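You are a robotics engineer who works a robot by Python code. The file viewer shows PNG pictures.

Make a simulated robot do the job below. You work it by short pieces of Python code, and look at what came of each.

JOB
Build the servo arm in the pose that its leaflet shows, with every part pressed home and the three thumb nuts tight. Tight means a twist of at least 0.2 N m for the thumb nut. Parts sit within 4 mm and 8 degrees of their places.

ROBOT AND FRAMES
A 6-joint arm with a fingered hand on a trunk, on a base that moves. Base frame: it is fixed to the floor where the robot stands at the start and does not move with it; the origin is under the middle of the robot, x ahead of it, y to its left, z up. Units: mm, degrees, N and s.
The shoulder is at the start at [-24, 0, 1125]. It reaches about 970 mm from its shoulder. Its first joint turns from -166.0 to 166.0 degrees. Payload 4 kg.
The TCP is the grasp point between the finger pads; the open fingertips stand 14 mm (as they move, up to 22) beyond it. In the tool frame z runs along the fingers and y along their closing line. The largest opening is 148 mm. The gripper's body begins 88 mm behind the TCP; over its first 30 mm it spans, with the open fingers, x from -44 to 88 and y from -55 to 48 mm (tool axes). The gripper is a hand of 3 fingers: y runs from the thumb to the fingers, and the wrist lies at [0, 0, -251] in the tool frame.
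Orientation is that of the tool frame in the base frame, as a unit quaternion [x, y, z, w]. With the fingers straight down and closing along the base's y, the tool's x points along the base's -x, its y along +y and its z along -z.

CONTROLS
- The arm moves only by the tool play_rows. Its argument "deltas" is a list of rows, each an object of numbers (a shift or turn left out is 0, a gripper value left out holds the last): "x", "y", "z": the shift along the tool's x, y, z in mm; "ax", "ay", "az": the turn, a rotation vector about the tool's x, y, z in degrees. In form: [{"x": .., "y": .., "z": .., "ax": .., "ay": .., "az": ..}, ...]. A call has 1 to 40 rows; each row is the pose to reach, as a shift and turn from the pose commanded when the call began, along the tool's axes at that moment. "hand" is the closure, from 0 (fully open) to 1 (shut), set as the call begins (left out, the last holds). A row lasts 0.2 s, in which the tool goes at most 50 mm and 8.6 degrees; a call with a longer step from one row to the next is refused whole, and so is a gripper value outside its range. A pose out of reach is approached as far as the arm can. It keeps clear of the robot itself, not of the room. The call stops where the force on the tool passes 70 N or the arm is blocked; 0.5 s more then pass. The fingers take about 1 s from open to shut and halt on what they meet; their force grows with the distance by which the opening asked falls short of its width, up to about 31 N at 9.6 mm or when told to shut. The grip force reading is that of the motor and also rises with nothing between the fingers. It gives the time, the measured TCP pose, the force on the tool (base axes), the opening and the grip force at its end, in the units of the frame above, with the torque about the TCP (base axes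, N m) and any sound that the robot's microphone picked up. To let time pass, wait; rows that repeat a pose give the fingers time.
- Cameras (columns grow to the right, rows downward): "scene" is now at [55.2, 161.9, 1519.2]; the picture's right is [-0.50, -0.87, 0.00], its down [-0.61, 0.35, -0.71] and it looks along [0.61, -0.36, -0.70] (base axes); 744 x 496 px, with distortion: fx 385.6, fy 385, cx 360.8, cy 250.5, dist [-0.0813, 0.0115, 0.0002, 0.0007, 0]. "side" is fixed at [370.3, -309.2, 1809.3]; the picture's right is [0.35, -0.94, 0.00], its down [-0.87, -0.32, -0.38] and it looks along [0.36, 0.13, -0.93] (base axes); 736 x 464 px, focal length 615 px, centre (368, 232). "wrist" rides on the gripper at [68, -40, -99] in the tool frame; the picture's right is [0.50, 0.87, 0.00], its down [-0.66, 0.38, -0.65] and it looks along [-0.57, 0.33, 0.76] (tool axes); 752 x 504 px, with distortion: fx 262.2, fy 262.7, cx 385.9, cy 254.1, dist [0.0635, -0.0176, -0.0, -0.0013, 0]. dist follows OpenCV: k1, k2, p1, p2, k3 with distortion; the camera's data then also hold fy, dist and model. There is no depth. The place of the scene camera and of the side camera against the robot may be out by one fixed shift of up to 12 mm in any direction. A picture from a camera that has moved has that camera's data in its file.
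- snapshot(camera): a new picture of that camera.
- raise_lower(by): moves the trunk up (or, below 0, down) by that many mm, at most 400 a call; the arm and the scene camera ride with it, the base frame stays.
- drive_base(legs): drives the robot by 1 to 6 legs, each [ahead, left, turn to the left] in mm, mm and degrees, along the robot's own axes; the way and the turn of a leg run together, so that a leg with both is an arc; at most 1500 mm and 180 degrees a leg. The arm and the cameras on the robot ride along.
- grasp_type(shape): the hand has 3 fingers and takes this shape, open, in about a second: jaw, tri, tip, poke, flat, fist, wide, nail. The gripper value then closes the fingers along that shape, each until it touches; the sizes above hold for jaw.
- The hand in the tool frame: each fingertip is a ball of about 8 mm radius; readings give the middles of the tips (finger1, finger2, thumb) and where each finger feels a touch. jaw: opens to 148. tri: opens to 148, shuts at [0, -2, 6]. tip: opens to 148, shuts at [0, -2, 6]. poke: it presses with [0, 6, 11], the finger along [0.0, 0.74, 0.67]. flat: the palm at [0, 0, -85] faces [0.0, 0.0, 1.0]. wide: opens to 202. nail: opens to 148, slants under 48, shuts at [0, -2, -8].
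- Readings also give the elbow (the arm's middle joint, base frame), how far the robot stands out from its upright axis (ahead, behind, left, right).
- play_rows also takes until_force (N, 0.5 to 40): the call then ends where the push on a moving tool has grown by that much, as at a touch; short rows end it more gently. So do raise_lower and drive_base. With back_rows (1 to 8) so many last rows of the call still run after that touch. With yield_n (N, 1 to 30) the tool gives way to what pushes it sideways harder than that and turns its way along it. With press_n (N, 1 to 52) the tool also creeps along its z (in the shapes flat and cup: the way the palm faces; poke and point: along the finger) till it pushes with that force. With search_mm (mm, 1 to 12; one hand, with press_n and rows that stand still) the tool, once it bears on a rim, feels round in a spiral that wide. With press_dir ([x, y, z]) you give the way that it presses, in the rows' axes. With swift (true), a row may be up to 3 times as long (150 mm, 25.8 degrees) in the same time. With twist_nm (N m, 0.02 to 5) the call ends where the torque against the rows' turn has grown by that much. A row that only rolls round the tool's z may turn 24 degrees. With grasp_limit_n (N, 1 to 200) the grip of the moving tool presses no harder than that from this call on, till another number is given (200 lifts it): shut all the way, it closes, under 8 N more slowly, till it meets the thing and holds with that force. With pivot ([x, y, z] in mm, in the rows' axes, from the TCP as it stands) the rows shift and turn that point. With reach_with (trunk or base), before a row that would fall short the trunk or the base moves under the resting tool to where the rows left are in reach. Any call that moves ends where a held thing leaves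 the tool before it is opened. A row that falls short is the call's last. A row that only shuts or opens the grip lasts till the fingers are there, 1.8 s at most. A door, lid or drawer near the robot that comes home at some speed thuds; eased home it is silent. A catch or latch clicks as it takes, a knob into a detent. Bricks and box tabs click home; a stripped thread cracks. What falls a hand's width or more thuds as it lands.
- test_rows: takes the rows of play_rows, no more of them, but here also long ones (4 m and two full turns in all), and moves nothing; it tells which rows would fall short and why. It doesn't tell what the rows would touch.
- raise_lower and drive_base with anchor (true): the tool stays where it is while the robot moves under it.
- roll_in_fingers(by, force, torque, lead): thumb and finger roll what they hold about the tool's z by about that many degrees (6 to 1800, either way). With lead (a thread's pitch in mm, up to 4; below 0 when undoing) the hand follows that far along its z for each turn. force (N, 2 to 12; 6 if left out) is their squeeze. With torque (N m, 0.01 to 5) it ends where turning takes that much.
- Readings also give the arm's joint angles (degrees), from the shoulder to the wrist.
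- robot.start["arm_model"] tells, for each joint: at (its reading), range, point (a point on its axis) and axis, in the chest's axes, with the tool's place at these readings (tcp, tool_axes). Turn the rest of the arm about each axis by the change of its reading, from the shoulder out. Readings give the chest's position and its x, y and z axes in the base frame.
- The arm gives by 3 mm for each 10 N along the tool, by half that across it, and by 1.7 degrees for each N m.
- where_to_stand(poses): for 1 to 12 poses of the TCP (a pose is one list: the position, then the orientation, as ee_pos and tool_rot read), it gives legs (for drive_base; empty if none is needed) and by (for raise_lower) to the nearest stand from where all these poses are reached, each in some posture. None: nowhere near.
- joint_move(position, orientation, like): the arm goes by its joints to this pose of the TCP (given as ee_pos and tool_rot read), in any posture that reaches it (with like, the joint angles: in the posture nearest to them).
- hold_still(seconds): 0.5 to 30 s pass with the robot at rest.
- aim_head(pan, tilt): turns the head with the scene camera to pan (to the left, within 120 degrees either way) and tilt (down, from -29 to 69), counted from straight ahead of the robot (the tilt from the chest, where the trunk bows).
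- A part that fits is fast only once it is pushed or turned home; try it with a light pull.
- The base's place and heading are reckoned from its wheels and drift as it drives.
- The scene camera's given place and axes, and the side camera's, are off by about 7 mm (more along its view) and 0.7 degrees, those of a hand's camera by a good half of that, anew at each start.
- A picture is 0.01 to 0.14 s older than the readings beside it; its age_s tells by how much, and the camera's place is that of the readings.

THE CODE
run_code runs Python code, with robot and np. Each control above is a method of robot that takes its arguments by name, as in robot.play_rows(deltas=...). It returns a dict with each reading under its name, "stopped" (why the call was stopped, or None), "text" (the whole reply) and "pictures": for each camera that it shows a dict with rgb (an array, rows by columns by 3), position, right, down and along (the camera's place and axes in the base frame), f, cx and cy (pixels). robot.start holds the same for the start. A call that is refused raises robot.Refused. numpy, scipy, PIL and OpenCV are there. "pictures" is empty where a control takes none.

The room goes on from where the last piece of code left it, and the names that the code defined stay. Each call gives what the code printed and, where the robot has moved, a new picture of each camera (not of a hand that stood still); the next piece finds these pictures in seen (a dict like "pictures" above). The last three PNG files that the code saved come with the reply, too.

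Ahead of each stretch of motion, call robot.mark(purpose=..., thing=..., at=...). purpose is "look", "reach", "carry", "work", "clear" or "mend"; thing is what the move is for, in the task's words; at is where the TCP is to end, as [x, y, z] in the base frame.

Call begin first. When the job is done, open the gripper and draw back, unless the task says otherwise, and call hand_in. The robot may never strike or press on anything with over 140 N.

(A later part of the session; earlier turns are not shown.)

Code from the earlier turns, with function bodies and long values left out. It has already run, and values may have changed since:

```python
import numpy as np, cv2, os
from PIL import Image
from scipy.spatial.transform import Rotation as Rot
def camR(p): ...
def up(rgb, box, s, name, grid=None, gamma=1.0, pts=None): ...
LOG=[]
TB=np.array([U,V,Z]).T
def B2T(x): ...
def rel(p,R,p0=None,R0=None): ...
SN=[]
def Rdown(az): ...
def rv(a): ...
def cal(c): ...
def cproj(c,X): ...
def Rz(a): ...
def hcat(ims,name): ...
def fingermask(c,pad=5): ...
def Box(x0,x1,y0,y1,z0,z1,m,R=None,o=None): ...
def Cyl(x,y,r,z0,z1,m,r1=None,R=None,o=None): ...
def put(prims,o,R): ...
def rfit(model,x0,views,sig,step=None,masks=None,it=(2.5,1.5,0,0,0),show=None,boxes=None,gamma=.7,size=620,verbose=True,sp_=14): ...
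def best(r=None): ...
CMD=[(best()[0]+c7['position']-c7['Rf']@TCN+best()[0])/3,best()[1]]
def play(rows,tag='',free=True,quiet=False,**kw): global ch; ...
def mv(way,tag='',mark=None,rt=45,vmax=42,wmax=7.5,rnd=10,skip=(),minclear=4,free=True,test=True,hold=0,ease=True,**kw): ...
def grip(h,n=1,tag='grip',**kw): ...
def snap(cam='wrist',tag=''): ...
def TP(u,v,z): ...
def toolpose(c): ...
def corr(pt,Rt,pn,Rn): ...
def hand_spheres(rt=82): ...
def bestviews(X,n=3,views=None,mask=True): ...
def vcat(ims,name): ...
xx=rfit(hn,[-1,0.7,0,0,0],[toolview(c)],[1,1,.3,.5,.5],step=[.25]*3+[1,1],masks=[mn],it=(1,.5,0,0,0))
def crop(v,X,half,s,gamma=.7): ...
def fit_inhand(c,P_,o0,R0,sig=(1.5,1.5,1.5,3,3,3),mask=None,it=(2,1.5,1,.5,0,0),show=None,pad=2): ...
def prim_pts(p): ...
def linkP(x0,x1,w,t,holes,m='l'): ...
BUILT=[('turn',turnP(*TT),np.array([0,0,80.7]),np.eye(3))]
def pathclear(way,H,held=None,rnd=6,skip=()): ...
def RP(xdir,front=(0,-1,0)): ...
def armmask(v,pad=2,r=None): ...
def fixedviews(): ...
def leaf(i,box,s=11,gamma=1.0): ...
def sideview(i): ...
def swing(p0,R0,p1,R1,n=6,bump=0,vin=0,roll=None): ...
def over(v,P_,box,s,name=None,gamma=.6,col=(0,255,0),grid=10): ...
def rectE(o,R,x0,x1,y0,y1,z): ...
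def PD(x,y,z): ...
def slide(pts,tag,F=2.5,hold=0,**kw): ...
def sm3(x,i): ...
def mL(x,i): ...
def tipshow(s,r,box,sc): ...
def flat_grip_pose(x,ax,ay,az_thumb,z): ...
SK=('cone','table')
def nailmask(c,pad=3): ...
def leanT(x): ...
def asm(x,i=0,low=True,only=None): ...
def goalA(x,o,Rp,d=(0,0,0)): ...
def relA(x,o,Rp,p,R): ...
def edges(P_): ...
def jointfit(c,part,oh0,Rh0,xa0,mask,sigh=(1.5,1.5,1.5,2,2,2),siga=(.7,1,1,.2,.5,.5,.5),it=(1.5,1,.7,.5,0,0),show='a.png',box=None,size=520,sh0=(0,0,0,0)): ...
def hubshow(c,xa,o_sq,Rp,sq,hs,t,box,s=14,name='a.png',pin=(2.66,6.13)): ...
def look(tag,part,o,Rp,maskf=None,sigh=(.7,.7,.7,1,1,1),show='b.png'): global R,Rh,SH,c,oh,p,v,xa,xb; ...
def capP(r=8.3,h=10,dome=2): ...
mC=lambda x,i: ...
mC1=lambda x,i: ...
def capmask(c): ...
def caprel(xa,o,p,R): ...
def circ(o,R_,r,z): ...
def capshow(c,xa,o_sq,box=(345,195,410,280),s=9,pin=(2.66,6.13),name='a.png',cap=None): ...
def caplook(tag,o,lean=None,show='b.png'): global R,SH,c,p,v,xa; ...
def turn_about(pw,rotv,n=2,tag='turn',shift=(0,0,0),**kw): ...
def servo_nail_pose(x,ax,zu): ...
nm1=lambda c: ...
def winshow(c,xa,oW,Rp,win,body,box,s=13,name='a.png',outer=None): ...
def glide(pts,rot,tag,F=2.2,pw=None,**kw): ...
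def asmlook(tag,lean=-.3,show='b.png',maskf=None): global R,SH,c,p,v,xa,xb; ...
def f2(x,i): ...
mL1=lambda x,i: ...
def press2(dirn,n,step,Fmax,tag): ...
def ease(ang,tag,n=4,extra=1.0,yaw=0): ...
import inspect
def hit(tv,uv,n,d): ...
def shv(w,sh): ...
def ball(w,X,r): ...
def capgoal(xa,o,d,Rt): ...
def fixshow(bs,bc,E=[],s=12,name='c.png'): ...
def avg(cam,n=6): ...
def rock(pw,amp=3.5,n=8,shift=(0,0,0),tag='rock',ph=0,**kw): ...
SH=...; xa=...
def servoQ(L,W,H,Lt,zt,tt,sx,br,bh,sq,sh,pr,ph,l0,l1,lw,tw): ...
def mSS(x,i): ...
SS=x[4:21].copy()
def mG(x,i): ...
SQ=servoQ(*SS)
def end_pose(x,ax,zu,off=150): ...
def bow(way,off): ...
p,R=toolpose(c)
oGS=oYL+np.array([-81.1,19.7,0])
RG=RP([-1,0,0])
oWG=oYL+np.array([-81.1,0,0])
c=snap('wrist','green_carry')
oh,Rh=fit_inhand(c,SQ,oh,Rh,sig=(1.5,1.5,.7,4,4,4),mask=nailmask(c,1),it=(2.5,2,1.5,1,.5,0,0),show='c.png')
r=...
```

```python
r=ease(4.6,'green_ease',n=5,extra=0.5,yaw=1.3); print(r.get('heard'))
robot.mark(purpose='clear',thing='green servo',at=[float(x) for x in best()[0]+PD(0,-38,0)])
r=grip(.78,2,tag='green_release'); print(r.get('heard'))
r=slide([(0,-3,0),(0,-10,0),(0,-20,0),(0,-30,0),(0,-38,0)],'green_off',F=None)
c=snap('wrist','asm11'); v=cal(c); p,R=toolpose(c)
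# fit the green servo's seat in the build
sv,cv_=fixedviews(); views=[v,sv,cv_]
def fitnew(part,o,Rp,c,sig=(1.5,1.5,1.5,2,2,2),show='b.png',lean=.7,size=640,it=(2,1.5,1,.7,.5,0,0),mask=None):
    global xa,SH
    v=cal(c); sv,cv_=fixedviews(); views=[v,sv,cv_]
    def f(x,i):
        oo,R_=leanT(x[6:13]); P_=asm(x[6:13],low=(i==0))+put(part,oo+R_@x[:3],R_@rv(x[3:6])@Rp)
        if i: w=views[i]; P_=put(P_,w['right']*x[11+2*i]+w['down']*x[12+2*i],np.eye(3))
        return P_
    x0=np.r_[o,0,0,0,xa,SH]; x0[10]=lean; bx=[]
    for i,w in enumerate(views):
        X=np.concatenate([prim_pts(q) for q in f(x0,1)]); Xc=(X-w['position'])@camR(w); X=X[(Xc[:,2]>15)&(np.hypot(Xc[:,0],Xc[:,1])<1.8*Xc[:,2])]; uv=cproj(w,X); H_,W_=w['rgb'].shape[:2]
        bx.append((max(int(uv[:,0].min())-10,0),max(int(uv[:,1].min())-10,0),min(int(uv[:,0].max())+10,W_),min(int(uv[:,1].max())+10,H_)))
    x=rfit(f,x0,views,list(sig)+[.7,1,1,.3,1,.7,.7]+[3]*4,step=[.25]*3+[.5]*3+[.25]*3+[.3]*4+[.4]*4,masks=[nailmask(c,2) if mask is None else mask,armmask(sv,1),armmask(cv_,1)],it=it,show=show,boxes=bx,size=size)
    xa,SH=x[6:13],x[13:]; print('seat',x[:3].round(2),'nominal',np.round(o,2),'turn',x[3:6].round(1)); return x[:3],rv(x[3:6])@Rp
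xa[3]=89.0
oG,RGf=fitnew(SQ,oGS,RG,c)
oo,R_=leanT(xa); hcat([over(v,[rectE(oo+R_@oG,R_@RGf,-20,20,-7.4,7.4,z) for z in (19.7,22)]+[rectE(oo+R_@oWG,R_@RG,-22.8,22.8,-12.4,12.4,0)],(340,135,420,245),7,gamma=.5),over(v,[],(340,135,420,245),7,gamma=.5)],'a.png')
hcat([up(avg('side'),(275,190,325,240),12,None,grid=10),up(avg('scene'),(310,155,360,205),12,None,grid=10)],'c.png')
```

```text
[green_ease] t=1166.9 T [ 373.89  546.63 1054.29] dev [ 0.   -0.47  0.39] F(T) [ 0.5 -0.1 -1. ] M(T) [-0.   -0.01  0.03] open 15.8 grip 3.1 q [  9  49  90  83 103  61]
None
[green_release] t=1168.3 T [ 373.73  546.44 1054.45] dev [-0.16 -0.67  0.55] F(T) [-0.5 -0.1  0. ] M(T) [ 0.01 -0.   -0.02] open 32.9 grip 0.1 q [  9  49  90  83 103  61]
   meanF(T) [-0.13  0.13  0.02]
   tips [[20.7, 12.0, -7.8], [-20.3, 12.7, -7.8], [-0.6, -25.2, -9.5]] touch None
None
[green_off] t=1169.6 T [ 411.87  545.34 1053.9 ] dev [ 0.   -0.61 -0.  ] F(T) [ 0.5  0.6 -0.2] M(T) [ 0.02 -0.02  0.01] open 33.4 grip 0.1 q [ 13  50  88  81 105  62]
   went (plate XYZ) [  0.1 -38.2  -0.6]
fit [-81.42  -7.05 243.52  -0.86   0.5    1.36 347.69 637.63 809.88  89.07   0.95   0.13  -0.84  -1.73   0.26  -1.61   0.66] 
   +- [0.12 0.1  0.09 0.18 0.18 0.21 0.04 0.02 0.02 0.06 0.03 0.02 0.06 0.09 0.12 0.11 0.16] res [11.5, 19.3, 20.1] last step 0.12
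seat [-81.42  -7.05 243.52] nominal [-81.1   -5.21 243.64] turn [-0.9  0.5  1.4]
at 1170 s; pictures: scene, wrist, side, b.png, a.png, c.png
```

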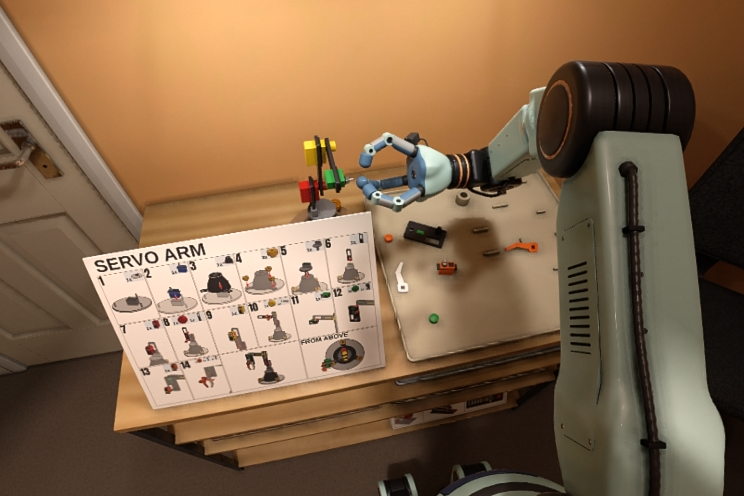

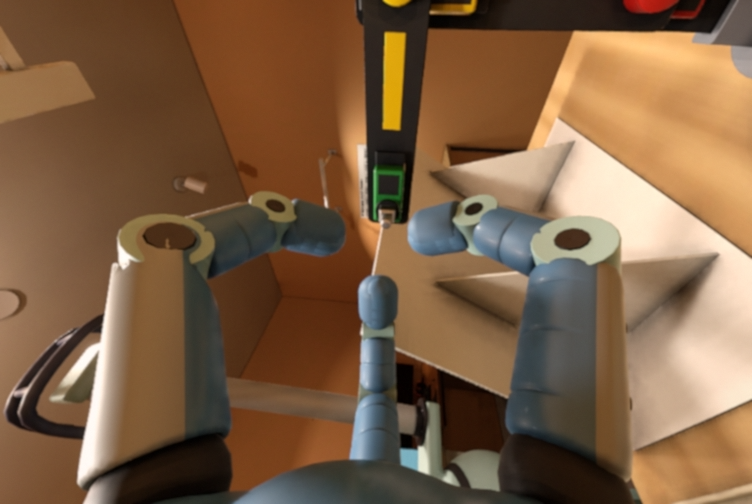

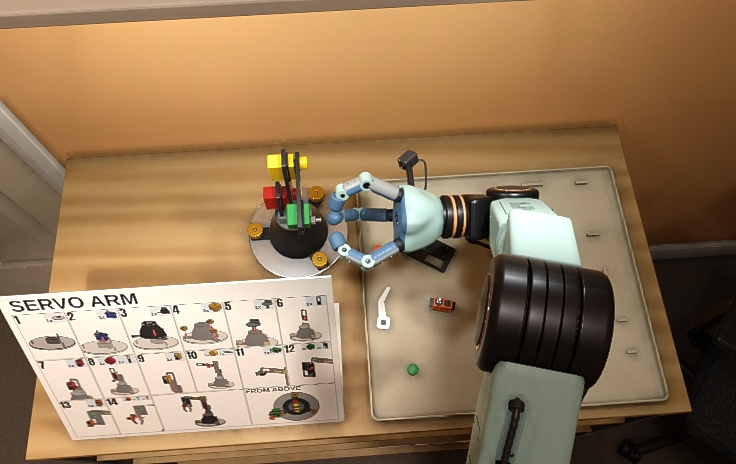

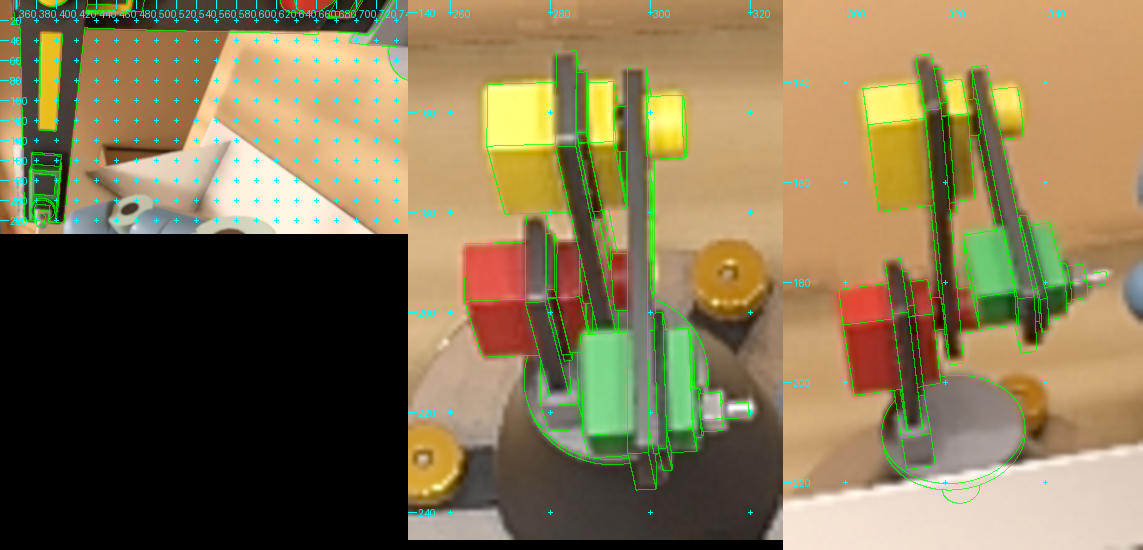

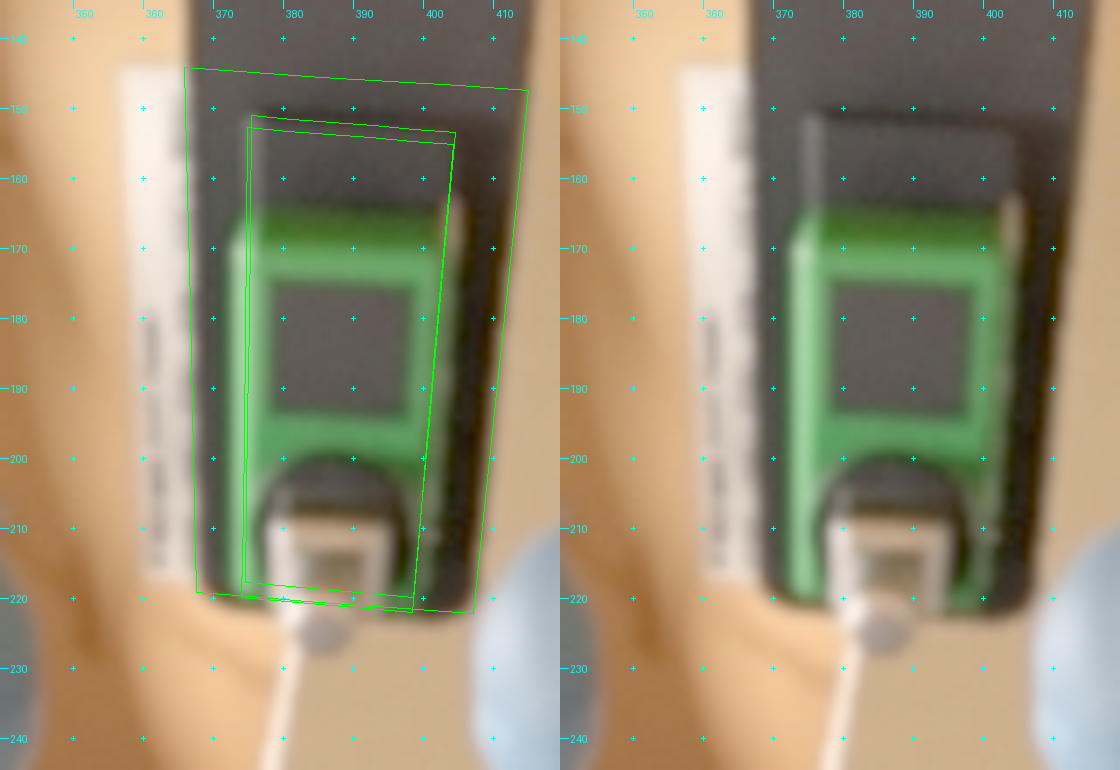

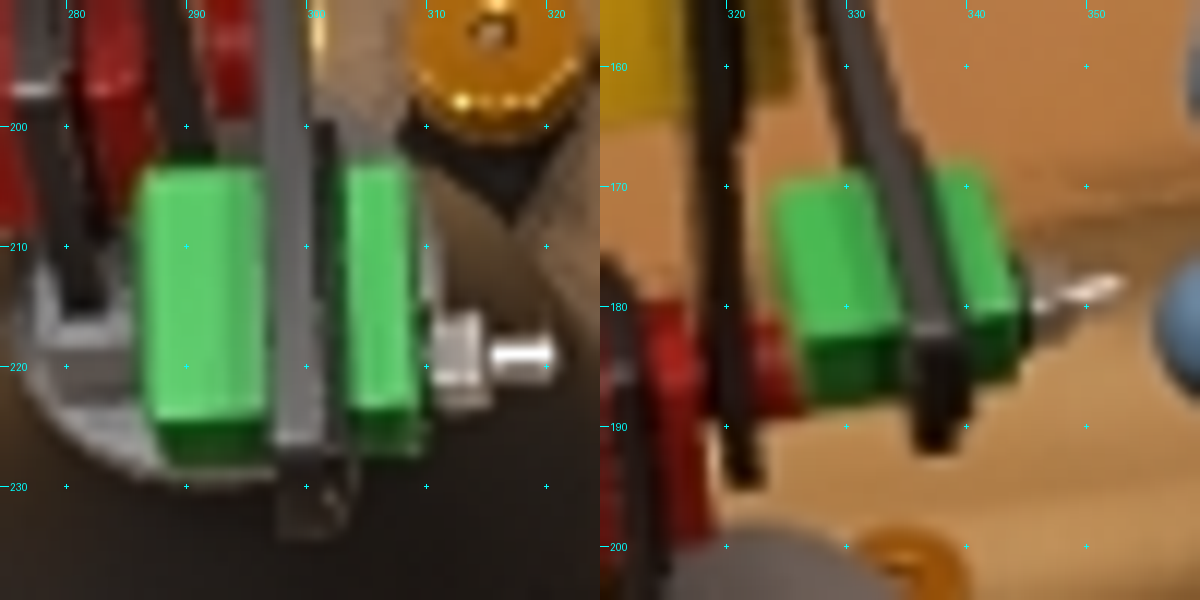

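```python
BUILT.append(('green',SQ,oG.copy(),RGf.copy())); oSQG=oG+RGf@[SS[6],0,SS[2]+SS[8]+SS[10]]; print(oSQG)
WVall=[s for s in SN if s['cam']=='wrist' and 'pf' in s]
bv=bestviews(TP(565,590,811),8,WVall); print(bv)
hcat([crop(cal(SN[i]),TP(565,590,811)[None],h,240/h,.55) for i,h in [(b[1],110) for b in bv[:2]]+[(309,100)]],'a.png')
im=leaf(2,(0,0,1,1),1) if False else None
up(SN[2]['rgb'],(0,0,230,160),5,'b.png')
```

```text
[-87.49 -43.62 244.13]
[(np.float64(155.52230615309065), 180, 143, np.float64(0.88), [567.0, 35.0]), (np.float64(195.30207754541988), 179, 186, np.float64(0.93), [520.0, 32.0]), (np.float64(305.83594521716), 150, 219, np.float64(0.62), [135.0, 216.0]), (np.float64(306.289791345288), 149, 219, np.float64(0.62), [135.0, 218.0]), (np.float64(310.6243454408473), 94, 255, np.float64(0.76), [646.0, 248.0]), (np.float64(316.44559139105246), 129, 213, np.float64(0.57), [706.0, 267.0]), (np.float64(317.51817858999146), 309, 196, np.float64(0.5), [620.0, 304.0]), (np.float64(318.32138935192046), 133, 205, np.float64(0.53), [672.0, 289.0])]
at 1170 s; pictures: a.png, b.png
```

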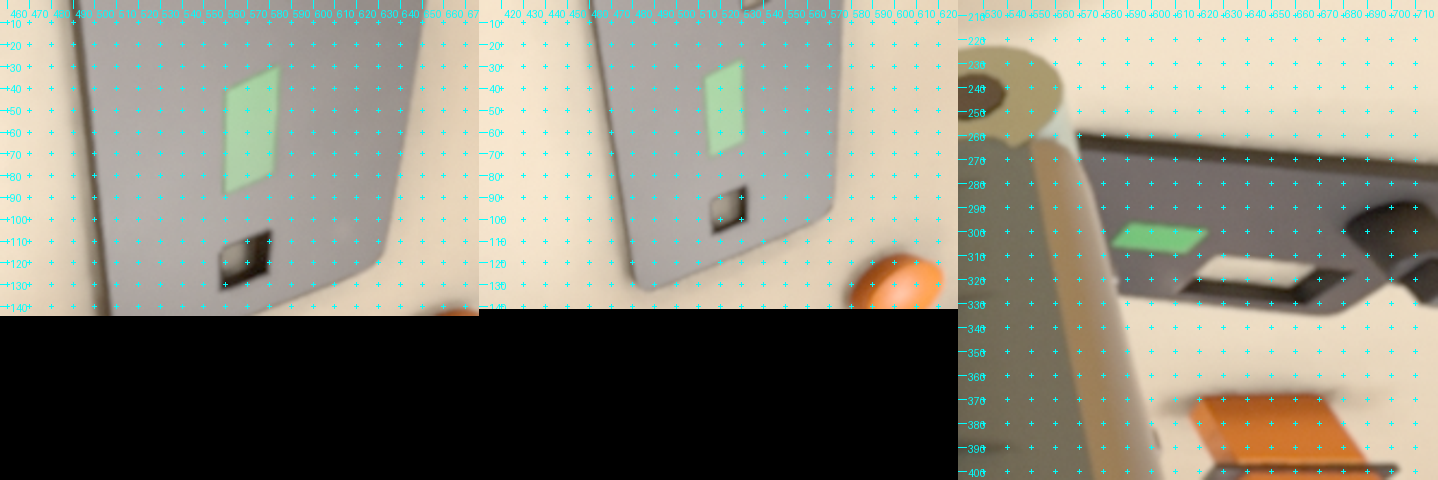

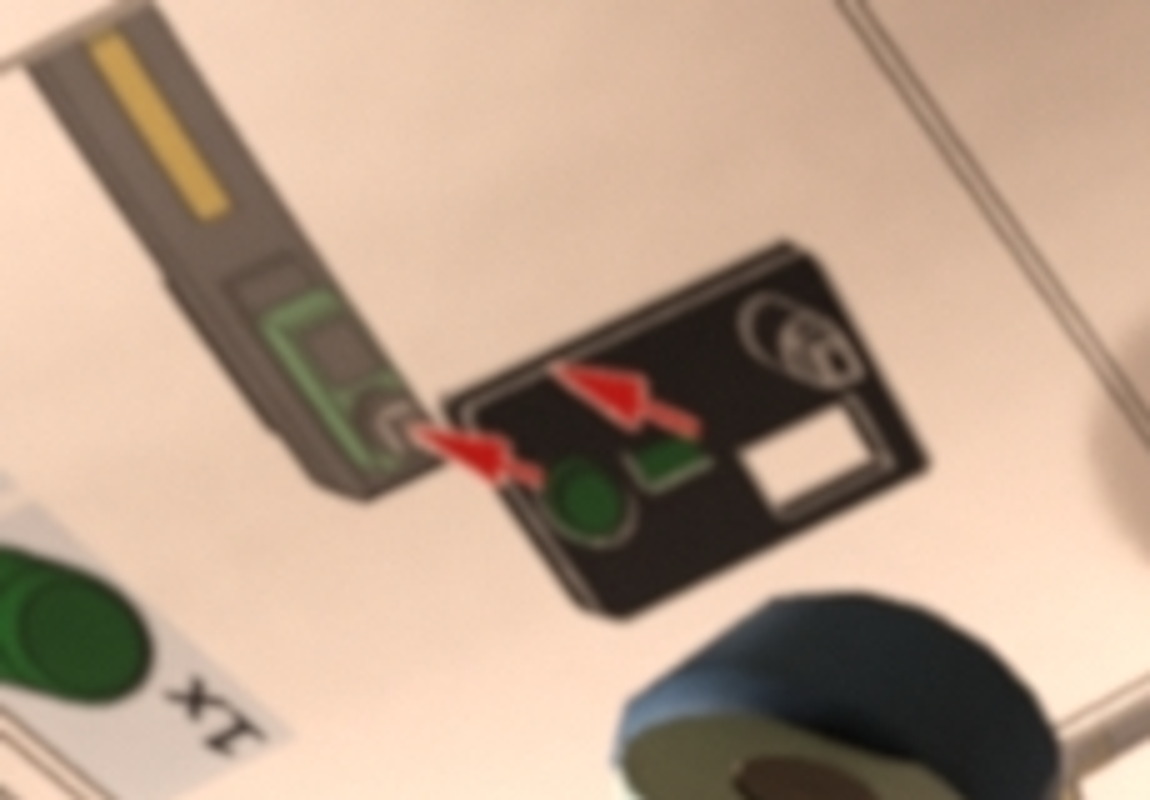

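```python
def plateS(x0,x1,w,t,hs,wc,wy,wl,ww,s0,s1,sw,px,py,pr,ph,ps,pt):
    return linkP(x0,x1,w,t,[(0,0,hs,hs),(wc,wy,wl,ww)])+[Box(s0,s1,-sw/2,sw/2,0,.15,'st'),Cyl(px,py,pr,0,ph,'post'),Box(px-ps/2,px+ps/2,py-ps/2,py+ps/2,ph,ph+pt,'psq')]
GP0=np.array([-13,77,46,5.4,8.4,52.3,-12.6,30.2,15.4,12,30,8.3,60.6,13.1,6.5,11,7.7,5.5])
ids=[180,179,309,312,150]; sv,cv_=fixedviews(); sv['rgb']=sideview(SN[-1]['id']-0)['rgb'] if False else sv['rgb']
VW=[cal(SN[i]) for i in ids]
def mP(x,i):
    P_=put(plateS(*x[4:22]),TP(x[0],x[1],x[2]),TB@Rz(x[3]))
    if i>=1: P_=put(P_,VW[i]['right']*x[22+2*(i-1)]+VW[i]['down']*x[23+2*(i-1)],np.eye(3))
    return P_
x0=np.r_[540.5,604.5,811.2,-33,GP0,np.zeros(8)]
ms=[nailmask(SN[i],3) if i>300 else fingermask(SN[i],3) for i in ids]
x=rfit(mP,x0,VW,[2,2,.6,3]+[2,2,1.5,.3,.5,2,1,.5,.5,3,3,1,2,1,1,2,.7,1]+[1.2]*8,step=[.25,.25,.25,.3]+[.25]*18+[.3]*8,masks=ms,it=(3,2.5,2,1.5,1,.7,.5,0,0),show='t.png',size=500)
im=Image.open('t.png'); print(im.size); w2=im.width//2+100
vcat([im.crop((0,0,w2,im.height)),im.crop((im.width-w2,0,im.width,im.height))],'a.png'); GP=x[4:22].copy(); xP=x[:4].copy(); print(GP,xP)
```

```text
fit [538.49 604.6  811.27 -33.2  -12.49  77.18  47.78   6.15   9.59  52.48 -13.04  31.17  16.33  13.52  29.46   7.87  59.04  12.58   6.58  12.33   7.66
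   6.49  -1.3   -0.34   1.88  -1.57   1.58  -1.58   2.14   0.49] 
   +- [0.03 0.02 0.03 0.02 0.04 0.06 0.03 0.03 0.05 0.06 0.04 0.08 0.07 0.08 0.06 0.05 0.08 0.05 0.02 0.06 0.02 0.04 0.03 0.04 0.06 0.02 0.05 0.03 0.04
 0.03] res [7.8, 7.4, 6.5, 7.9, 8.6] last step 0.07
(2243, 426)
[-12.49  77.18  47.78   6.15   9.59  52.48 -13.04  31.17  16.33  13.52  29.46   7.87  59.04  12.58   6.58  12.33   7.66   6.49] [538.49 604.6  811.27 -33.2 ]
at 1170 s; pictures: a.png
```

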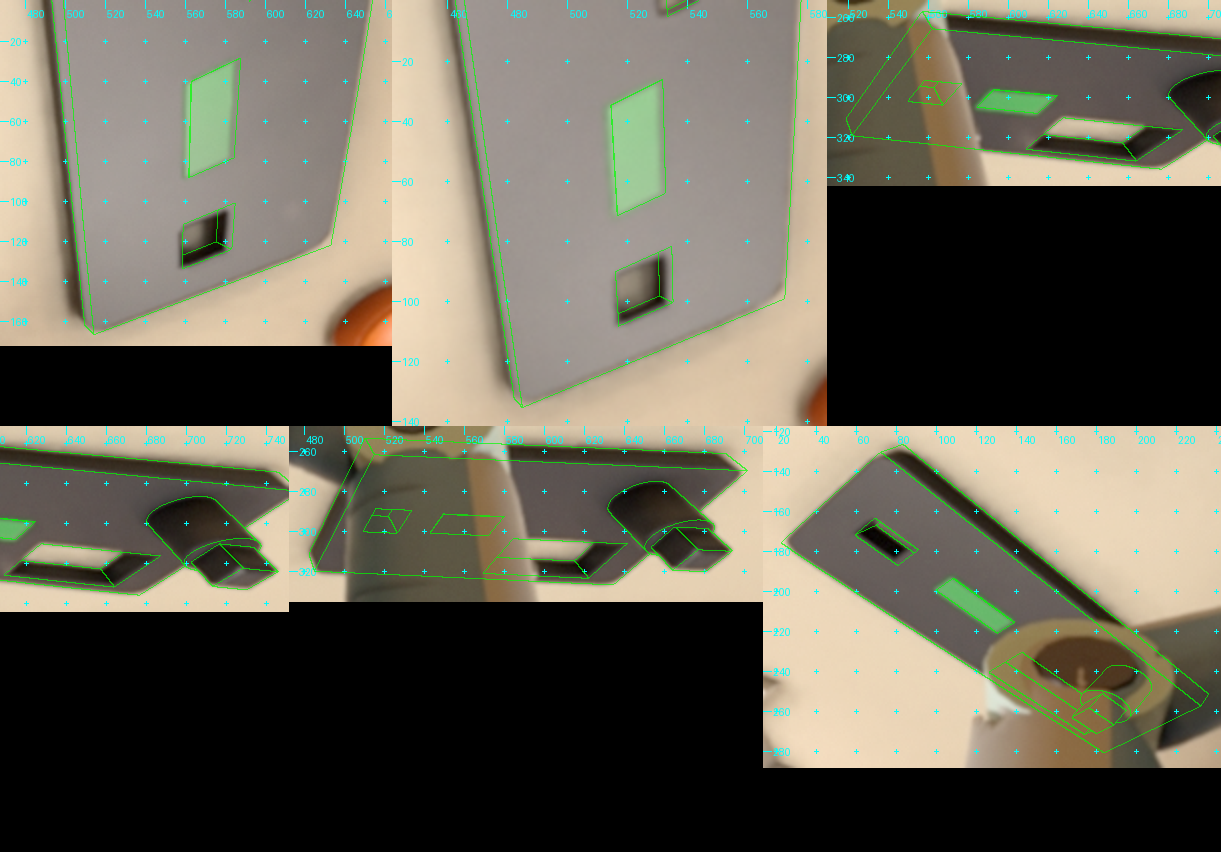

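```python
S=set()
for i,r_ in enumerate(LOG):
    if r_.get('shape')=='nail' and r_['opening']>36:
        t=np.array(r_['fingertips']); k=(round(r_['opening']/1.5))
        if k not in S: S.add(k); print(i,r_['tag'],r_['opening'],np.hypot(t[:,0],t[:,1]).round(1),t[:,2],r_['grip_force'])
print([(s['id'],s['tag']) for s in SN if s['cam']=='wrist' and s['tips'] is not None and 36<np.hypot(*s['tips'][2][:2])*2-16<70][:30])
for i in (512,513,514,524,565,566,567,581): print(LOG[i]['tag'],LOG[i]['fingertips'],LOG[i].get('touch'),LOG[i]['grip_force'])
```

```text
507 nail 140.8 [81.  80.7 81.3] [6.2 5.9 6. ] 0.1
508 to_rlink 47.2 [30.5 30.4 30.9] [-7.8 -8.  -7.5] 0.1
511 rlink_floor 47.5 [30.4 30.5 30.9] [-8.5 -7.7 -7.5] 0.0
512 grip 38.9 [25.2 25.5 28. ] [ -9.4 -10.5  -9. ] 6.0
522 rlink_press 36.2 [25.2 24.3 27.5] [-9.  -8.9 -8. ] 5.4
544 to_yel 41.2 [28.6 29.7 29.3] [-8.  -8.4 -7.4] 0.0
561 to_ylink 37.2 [26.5 26.6 26.5] [-7.8 -7.9 -8.5] 0.2
[(14, 'plate4'), (15, 'blue1'), (17, 'blue2'), (23, 'blue10'), (34, 'nutA1'), (40, 'open'), (49, 'nutA8'), (89, 'n_free'), (91, 'n_free'), (94, 'n2_off'), (110, 'n2_off'), (116, 'n_back'), (117, 'n_back'), (118, 'n_back'), (119, 'n_back'), (120, 'n_back'), (126, 'n_back'), (130, 'n3_open'), (131, 'n3_at'), (132, 'n3_ctr'), (135, 'n3_off'), (141, 'up'), (142, 'n3_down'), (145, 'n3_rel'), (150, 'grip'), (151, 'turn_carry'), (154, 'turn_in'), (155, 'wiggle'), (156, 'to_brk'), (158, 'brk_lift')]
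grip [[21.0, 13.9, -9.4], [-21.2, 14.1, -10.5], [0.0, -28.0, -9.0]] [[19.9, 8.3, -3.8], [-20.2, 7.3, -4.1], [-0.4, -22.8, -6.3]] 6.0
rlink_lift [[19.9, 14.8, -8.9], [-19.8, 13.1, -9.2], [0.6, -27.5, -8.0]] [[20.1, 8.1, -4.2], [-17.6, 6.8, -1.4], [0.3, -23.2, -4.2]] 6.1
rlink_carry [[21.4, 13.4, -9.0], [-20.9, 14.1, -8.7], [0.6, -27.5, -8.0]] [[18.9, 7.1, -2.6], [-19.1, 5.5, -0.6], [2.7, -23.6, -1.6]] 5.6
rlink_press [[21.4, 13.4, -9.0], [-20.8, 12.6, -9.1], [0.6, -27.5, -8.0]] [[19.8, 6.4, -2.8], [-19.5, 5.8, -0.6], [2.6, -24.9, -1.8]] 5.9
grip [[18.9, 11.6, -9.7], [-19.6, 11.2, -9.4], [-0.7, -21.0, -9.6]] [[13.2, 11.3, -3.4], [-13.5, 12.0, -3.1], [0.3, -15.8, -7.2]] 5.9
ylink_lift [[18.9, 11.6, -9.7], [-19.6, 11.2, -9.4], [-0.7, -21.0, -9.6]] [[12.2, 12.0, -3.0], [-12.5, 12.2, -4.2], [0.1, -13.5, -7.4]] 5.9
ylink_carry [[19.0, 9.7, -9.8], [-19.6, 11.2, -9.4], [-0.3, -20.4, -8.8]] [[12.9, 12.2, -2.7], [-11.9, 12.3, -3.1], [-0.1, -14.9, -6.8]] 6.3
ylink_press [[19.3, 9.4, -9.6], [-19.6, 10.2, -9.3], [0.0, -20.6, -8.6]] [[13.2, 11.7, -1.5], [-11.8, 12.2, -1.9], [-0.3, -13.1, -7.0]] 5.7
at 1170 s; pictures: none, as the robot has not moved
```

```python
PL=plateS(*GP)
def post_pose(x,h):
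    o=TP(*x[:3]); R=TB@Rz(x[3]); return o+R@np.array([GP[12],GP[13],h]),Rdown(x[3]+192+270)
pg,Rg=post_pose(xP,34); print(B2T(pg))
p0,R0=CMD[0].copy(),CMD[1].copy()
way=bow(swing(p0,R0,pg+[0,0,30],Rg,n=6,bump=0),(25,0,0))+[(pg,Rg)]
qs=pathclear(way,hand_spheres(23)); print([B2T(w[0]).round() for w in way])
r=mv(way,'to_plate',mark=('reach','gripper plate'),rt=23,skip=SK,hold=1,hand=.885); print(r['fingertips'])
c=snap('wrist','to_plate'); v=cal(c)
VW=[v,cal(SN[179]),cal(SN[309]),cal(SN[150])]
def mP(x,i):
    P_=put(plateS(*x[4:22]),TP(x[0],x[1],x[2]),TB@Rz(x[3]))
    if i>=1: P_=put(P_,VW[i]['right']*x[22+2*(i-1)]+VW[i]['down']*x[23+2*(i-1)],np.eye(3))
    return P_
x0=np.r_[xP,GP,np.zeros(6)]; x0[8]=8.5; x0[7]=5.6
ms=[nailmask(c,2),fingermask(SN[179],3),nailmask(SN[309],3),fingermask(SN[150],3)]
x=rfit(mP,x0,VW,[2,2,.4,2]+[1,1,1,.15,.2,1,1,.5,.5,2,2,1,1,1,.5,1,.5,1]+[1.5]*6,step=[.25,.25,.25,.3]+[.25]*18+[.3]*6,masks=ms,it=(2.5,2,1.5,1,.7,.5,0,0),show='t.png',size=700)
im=Image.open('t.png'); im.crop((0,0,min(im.width,1500),im.height)).save('a.png'); print(x[4:22].round(2),x[:4].round(2))
```

```text
[594.78 582.8  845.27]
tilt 96 roll -8
Traceback (most recent call last):
  File "code174", line 32, in pathclear
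    w=smooth_way(way,rnd,*CMD) if len(way)>1 and rnd else way; rows,ab=rows_for(w,*CMD,vmax=25,wmax=6); B_=built(skip=skip)
                                                                                                           ~~~~~^^^^^^^^^^^
  File "code174", line 13, in built
    x=PLATE if x is None else x; o=T2B(x[:3]); R=TB@Rz(x[3]); P_=base2(x)
                                                                 ~~~~~^^^
  File "code128", line 4, in base2
    o=T2B(x[:3]); R=TB@Rz(x[3]); P_=base_(x,i)
                                    ~~~~~^^^^^
  File "code65", line 2, in base_
    def base_(x,i): return put(plateP(*PL),T2B(x[:3]),TB@Rz(x[3]))+put(coneP(*CONE),T2B(x[:3]),TB@Rz(x[3]+90))
                               ~~~~~~^^^^^
TypeError: plateP() takes from 0 to 9 positional arguments but 10 were given
at 1170 s; pictures: none, as the robot has not moved
```

```python
import linecache,re
GPL=PL
srcs={k:''.join(v_[2]) for k,v_ in linecache.cache.items() if k.startswith('code') and len(v_)>2}
print(len(srcs))
for k,s_ in srcs.items():
    for l in s_.split('\n'):
        if re.search(r'(^|[ ;,])PL(\[.*\])?\s*=',l) or re.search(r'\bPL,',l): print(k,l[:260])
# which other globals do my helpers use that I have reassigned in this context?
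mine=['SS','SQ','S0','GP','GP0','xP','xO','xG','mP','mG','VW','VG','RG','ZF','oG','hit','ball','avg','bow','rock','N','L','S','m','E','e_','ax_','top','cc','ca','Rq','Rt','Rg','d','e','a','s0','s1','ms','ids','im','bv','tv','sv','cv_','box','uv','cp','res','acc','g','va','rs','views','w','x','x0','x1','x_','capc','way','qs','rows','n','f','i','k','t','s']
for name,fn in list(globals().items()):
    if inspect.isfunction(fn):
        import dis
        gl={i_.argval for i_ in dis.get_instructions(fn) if i_.opname=='LOAD_GLOBAL'}
        for co in fn.__code__.co_consts:
            if inspect.iscode(co): gl|={i_.argval for i_ in dis.get_instructions(co) if i_.opname=='LOAD_GLOBAL'}
        hit_=gl&set(mine)
        if hit_: print(name,fn.__code__.co_filename,hit_)
```

```text
346
code38 PL=xx[7:].copy(); ZP=xx[6]; PLATE=np.array([xx[3],xx[4],ZP,xx[5]])
code63 PL[0]=85.3; PL[1]=25; PL[7]=21; PLATE=np.array([350.6,623.2,811.3,85.8])
code344 PL=plateS(*GP)
r2X code28 {'box'}
rimpose code71 {'Rg'}
mSS code328 {'VW'}
mG code328 {'VG', 'SS'}
end_pose code329 {'ZF'}
mP code342 {'VW'}
post_pose code344 {'GP'}
at 1170 s; pictures: none, as the robot has not moved
```

```python
print(len(xx),np.round(xx,2)); print([l for l in srcs['code38'].split('\n') if 'xx' in l or 'plateP' in l][:8])
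PL=np.array([85.3,25,46.8,26.8,10,3,72,21,7.])
pg,Rg=post_pose(xP,34); p0,R0=CMD[0].copy(),CMD[1].copy()
way=bow(swing(p0,R0,pg+[0,0,30],Rg,n=6,bump=0),(25,0,0))+[(pg,Rg)]
qs=pathclear(way,hand_spheres(23)); print([B2T(w[0]).round() for w in way])
r=mv(way,'to_plate',mark=('reach','gripper plate'),rt=23,skip=SK,hold=1,hand=.885); print(r['fingertips'])
c=snap('wrist','to_plate'); v=cal(c)
VW=[v,cal(SN[179]),cal(SN[309]),cal(SN[150])]
x0=np.r_[xP,GP,np.zeros(6)]; x0[8]=8.5; x0[7]=5.6
ms=[nailmask(c,2),fingermask(SN[179],3),nailmask(SN[309],3),fingermask(SN[150],3)]
x=rfit(mP,x0,VW,[2,2,.4,2]+[1,1,1,.15,.2,1,1,.5,.5,2,2,1,1,1,.5,1,.5,1]+[1.5]*6,step=[.25,.25,.25,.3]+[.25]*18+[.3]*6,masks=ms,it=(2.5,2,1.5,1,.7,.5,0,0),show='t.png',size=700)
im=Image.open('t.png'); im.crop((0,0,min(im.width,1500),im.height)).save('a.png'); print(x[4:22].round(2),x[:4].round(2))
```

```text
5 [-2.75  0.84 -0.35 -0.04  0.33]
['PL=xx[7:].copy(); ZP=xx[6]; PLATE=np.array([xx[3],xx[4],ZP,xx[5]])', 'def pm1(x,i): return put(plateP(*PL),T2B(x[:3]),TB@Rz(x[3]))']
tilt 96 roll -8
hand [8, 5, 10, 21, 31, 41, 53, 66, 78, 90, 103, 118, 131, 132, 136, 138, 132, 128]
floor [975, 984, 978, 972, 966, 958, 950, 942, 932, 922, 912, 903, 893, 884, 874, 863, 841, 831]
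rows 18 ikerr 0.0 maxdq 7.7 qend [  6.  45.   0.  85.   1.  43. 101.] {'leaflet': (35, 15, 0), 'table': (31, 17, 17), 'wall': (146, 31, 16)}
[array([ 416.,  552., 1024.]), array([436., 558., 994.]), array([467., 564., 965.]), array([506., 570., 935.]), array([549., 577., 905.]), array([595., 583., 875.]), array([595., 583., 845.])]
[to_plate] t=1173.2 T [595.35 582.51 845.55] dev [ 0.56 -0.29  0.28] F(T) [ 0.4 -0.8  0. ] M(T) [ 0.   -0.01 -0.04] open 16.8 grip 0.2 q [  6  45  85   1  43 101]
[[13.3, 7.9, -9.3], [-13.9, 8.2, -7.6], [-0.1, -16.1, -8.1]]
fit [539.63 605.57 811.13 -32.95 -11.94  77.66  48.82   5.58   8.75  52.77 -12.56  30.56  15.65  13.94  30.01   8.13  59.5   12.61   6.53  12.28   7.6
   6.46  -0.36   0.28  -0.38  -0.55   0.27   0.28] 
   +- [0.02 0.02 0.03 0.02 0.03 0.05 0.02 0.02 0.04 0.05 0.03 0.07 0.05 0.06 0.05 0.05 0.1  0.07 0.03 0.06 0.03 0.05 0.02 0.04 0.05 0.02 0.04 0.03] res [7.3, 5.8, 7.9, 8.6] last step 0.04
[-11.94  77.66  48.82   5.58   8.75  52.77 -12.56  30.56  15.65  13.94  30.01   8.13  59.5   12.61   6.53  12.28   7.6    6.46] [539.63 605.57 811.13 -32.95]
at 1173 s; pictures: scene, wrist, side, a.png
```

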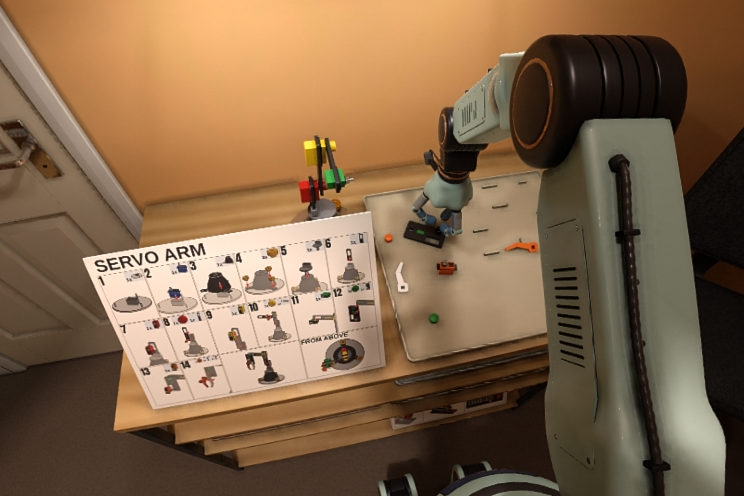

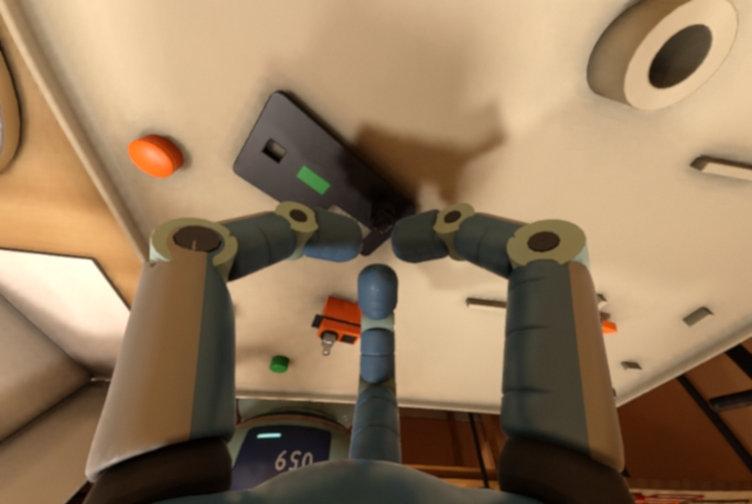

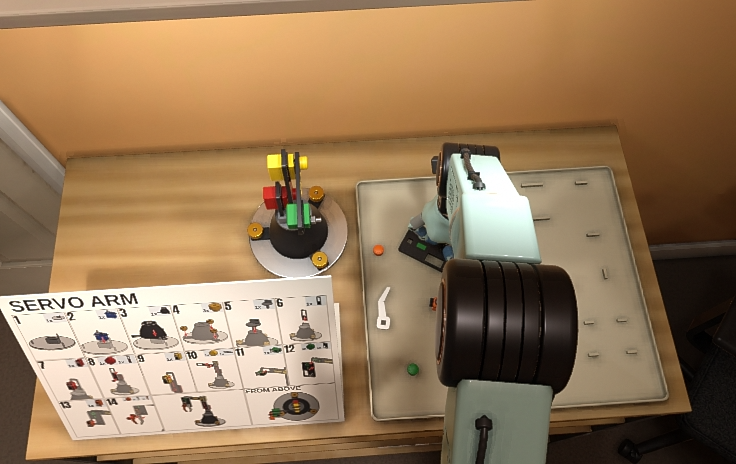

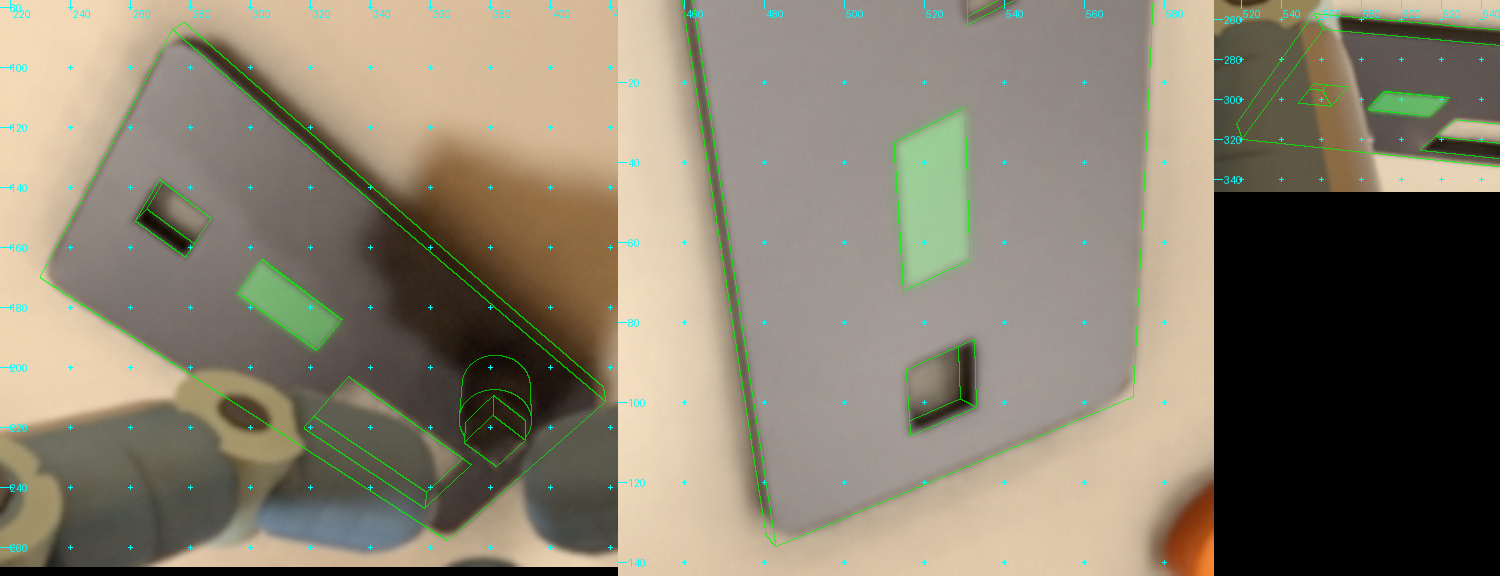

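```python
GP=x[4:22].copy(); xP=x[:4].copy(); GPL=plateS(*GP)
pg,Rg=post_pose(xP,0); pn,Rn=toolpose(c); pc,Rc=corr(pg,Rg,pn,Rn)
rows=[rel(pc+[0,0,h],Rc,*CMD) for h in (28,21,14,8,3,1.2)]
r=play(rows,'plate_down',free=False); print(r['fingertips'],r.get('touch'))
r=play([{'x':0.}]*3,'plate_touch',free=False,press_n=2.5); print(r['fingertips'],r.get('touch'))
c=snap('wrist','plate_down'); v=cal(c); p,R=toolpose(c)
xq=rfit(lambda x,i:put(GPL,TP(*x[:3]),TB@Rz(x[3])),xP,[v],[1.5,1.5,.5,1],step=[.25,.25,.25,.3],masks=[nailmask(c,2)],it=(2,1.5,1,.5,0,0),show='a.png')
Rs=TB@Rz(xq[3]); print('TCP in plate',(Rs.T@(p-TP(*xq[:3]))).round(2))
```

```text
[plate_down] t=1174.5 T [596.02 582.64 812.7 ] dev [-0.27 -0.85  0.67] F(T) [-0.2  0.5  0. ] M(T) [-0.02  0.03  0.02] open 16.8 grip 0.1 q [  6  49  84   1  40 101]
[[13.3, 7.9, -9.3], [-13.9, 8.2, -7.6], [-0.1, -16.1, -8.1]] None
[plate_touch] t=1175.4 T [595.36 582.19 809.14] dev [-0.93 -1.29 -2.9 ] F(T) [-0.3  0.   0.1] M(T) [-0.01  0.   -0.01] open 16.9 grip 0.0 q [  6  49  84   1  40 101]
   meanF(T) [ 0.1 -0.2 -0.2]
[[13.3, 7.9, -9.3], [-13.9, 8.2, -7.6], [-0.1, -16.1, -8.1]] None
fit [539.32 605.05 810.67 -32.81] 
   +- [0.04 0.03 0.06 0.04] res [5.8] last step 0.02
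TCP in plate [59.52 11.74 -1.23]
at 1175 s; pictures: scene, wrist, side, a.png
```

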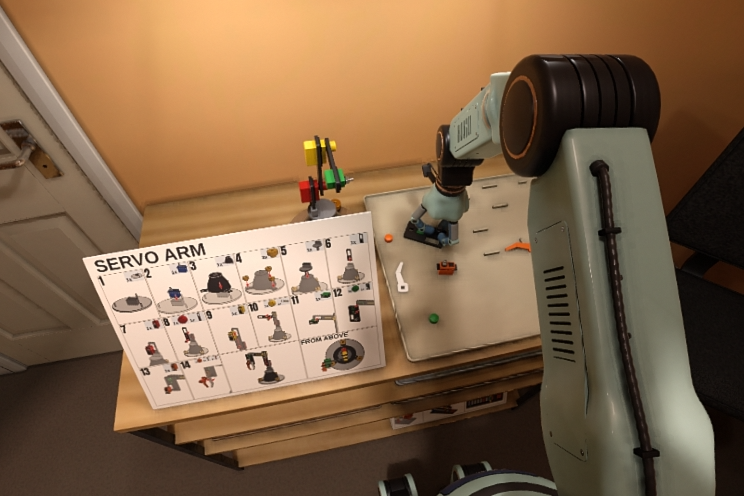

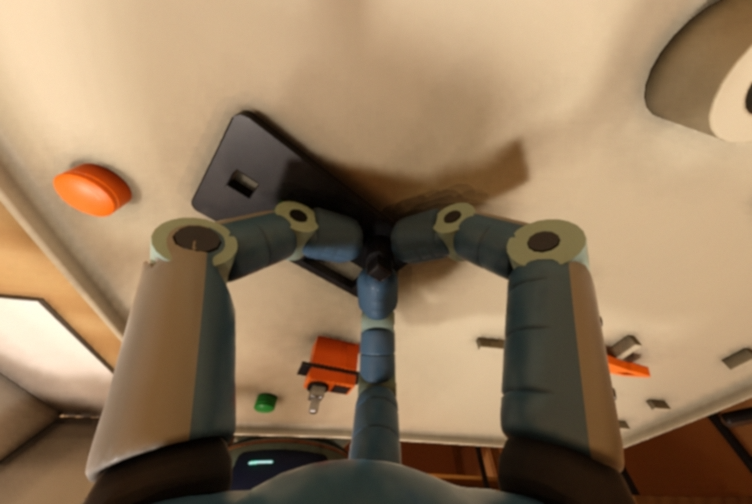

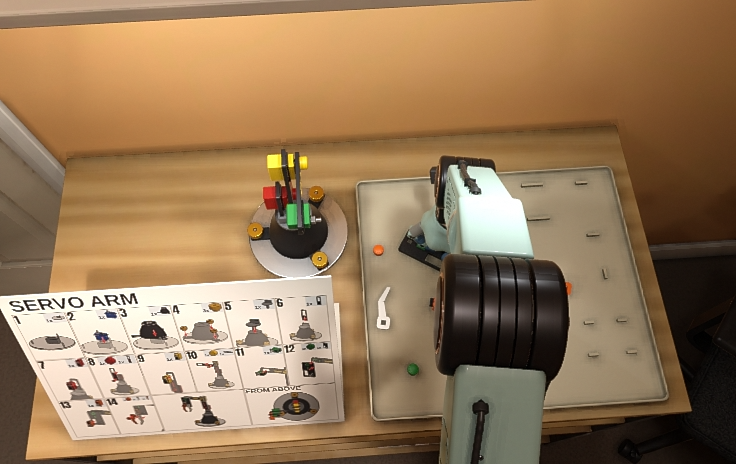

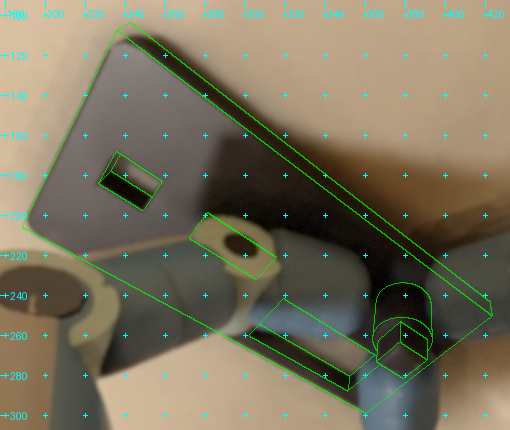

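```python
r=play([{'x':0.}]*2,'plate_touch',free=False,press_n=2.5); print(r['fingertips'],r.get('touch'))
r=grip(1.0,2,grasp_limit_n=15,press_n=2.5)
c=snap('wrist','plate_grip'); p,R=toolpose(c)
o0=R.T@(TP(*xq[:3])-p); R0_=R.T@TB@Rz(xq[3])
oh,Rh=fit_inhand(c,GPL,o0,R0_,sig=(1.5,1.5,1,1,1,3),mask=nailmask(c,2),show='b.png'); print(o0,oh,Rot.from_matrix(Rh@R0_.T).as_rotvec(degrees=True))
RD=RP([0,0,-1]); oGP=oSQG+np.array([0,0,0.]); pg,Rg=goalA(xa,oGP,RD,(0,-22,0))
robot.mark(purpose='carry',thing='gripper plate',at=[float(x) for x in pg])
r=play([rel(CMD[0]+[0,0,h],CMD[1],*CMD) for h in (3,9,17,25)],'plate_lift',free=False); print(r['fingertips'],r.get('touch'))
c=snap('wrist','plate_lift'); o0,R0_=oh.copy(),Rh.copy()
oh,Rh=fit_inhand(c,GPL,oh,Rh,sig=(1.5,1.5,2,3,3,3),mask=nailmask(c,2),it=(3,2,1.5,1,.5,0,0),show='a.png'); print(o0,oh,Rot.from_matrix(Rh@R0_.T).as_rotvec(degrees=True),Rh[:,2]); print('post foot in tool',oh+Rh@[GP[12],GP[13],0])
```

```text
[plate_touch] t=1176.0 T [596.34 582.59 808.98] dev [ 0.99  0.37 -0.22] F(T) [-0.3 -0.2  4.6] M(T) [-0.02  0.03 -0.03] open 17.4 grip 0.1 q [  6  49  84   1  40 101]
   meanF(T) [-0.16 -0.34  1.54]
[[13.3, 7.9, -9.3], [-13.9, 8.2, -7.6], [-0.1, -16.1, -8.1]] [None, [-14.1, 7.2, -0.9], [-0.3, -15.6, -0.9]]
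[grip] t=1176.9 T [596.06 582.62 808.51] dev [-0.3  -0.02 -0.01] F(T) [0.1 0.3 0.6] M(T) [ 0.01 -0.02  0.  ] open 11.5 grip 15.3 q [  6  49  84   1  40 101]
   meanF(T) [ 0.09 -0.04  2.25]
   tips [[11.2, 5.9, -8.3], [-11.3, 6.2, -9.5], [-0.1, -12.3, -8.2]] touch [[6.8, 4.9, -6.5], [-5.5, 4.3, -7.0], [0.8, -6.7, -8.0]]
fit [  0.82 -60.51  -3.57   0.92   0.75   0.98] 
   +- [0.05 0.04 0.08 0.11 0.11 0.09] res [7.3] last step 0.04
[  0.47 -61.1   -2.11] [  0.82 -60.51  -3.57] [0.92 0.75 0.98]
[plate_lift] t=1178.2 T [596.29 582.08 833.74] dev [ 0.24 -0.55  0.9 ] F(T) [-0.2  0.5  0.2] M(T) [-0.    0.02  0.01] open 10.4 grip 15.2 q [  6  46  84   1  42 101]
[[11.2, 5.9, -8.3], [-11.3, 6.2, -9.5], [-0.1, -12.3, -8.2]] [[6.6, 4.3, -6.8], [-6.4, 3.8, -7.4], [0.4, -7.2, -7.0]]
fit [  0.52 -60.19  -4.6    1.74   0.47   0.57] 
   +- [0.04 0.03 0.07 0.09 0.09 0.08] res [8.4] last step 0.08
[  0.82 -60.51  -3.57] [  0.52 -60.19  -4.6 ] [1.74 0.47 0.57] [-0.02  0.05 -1.  ]
post foot in tool [-0.81  0.55 -1.66]
at 1178 s; pictures: scene, wrist, side, b.png, a.png
```

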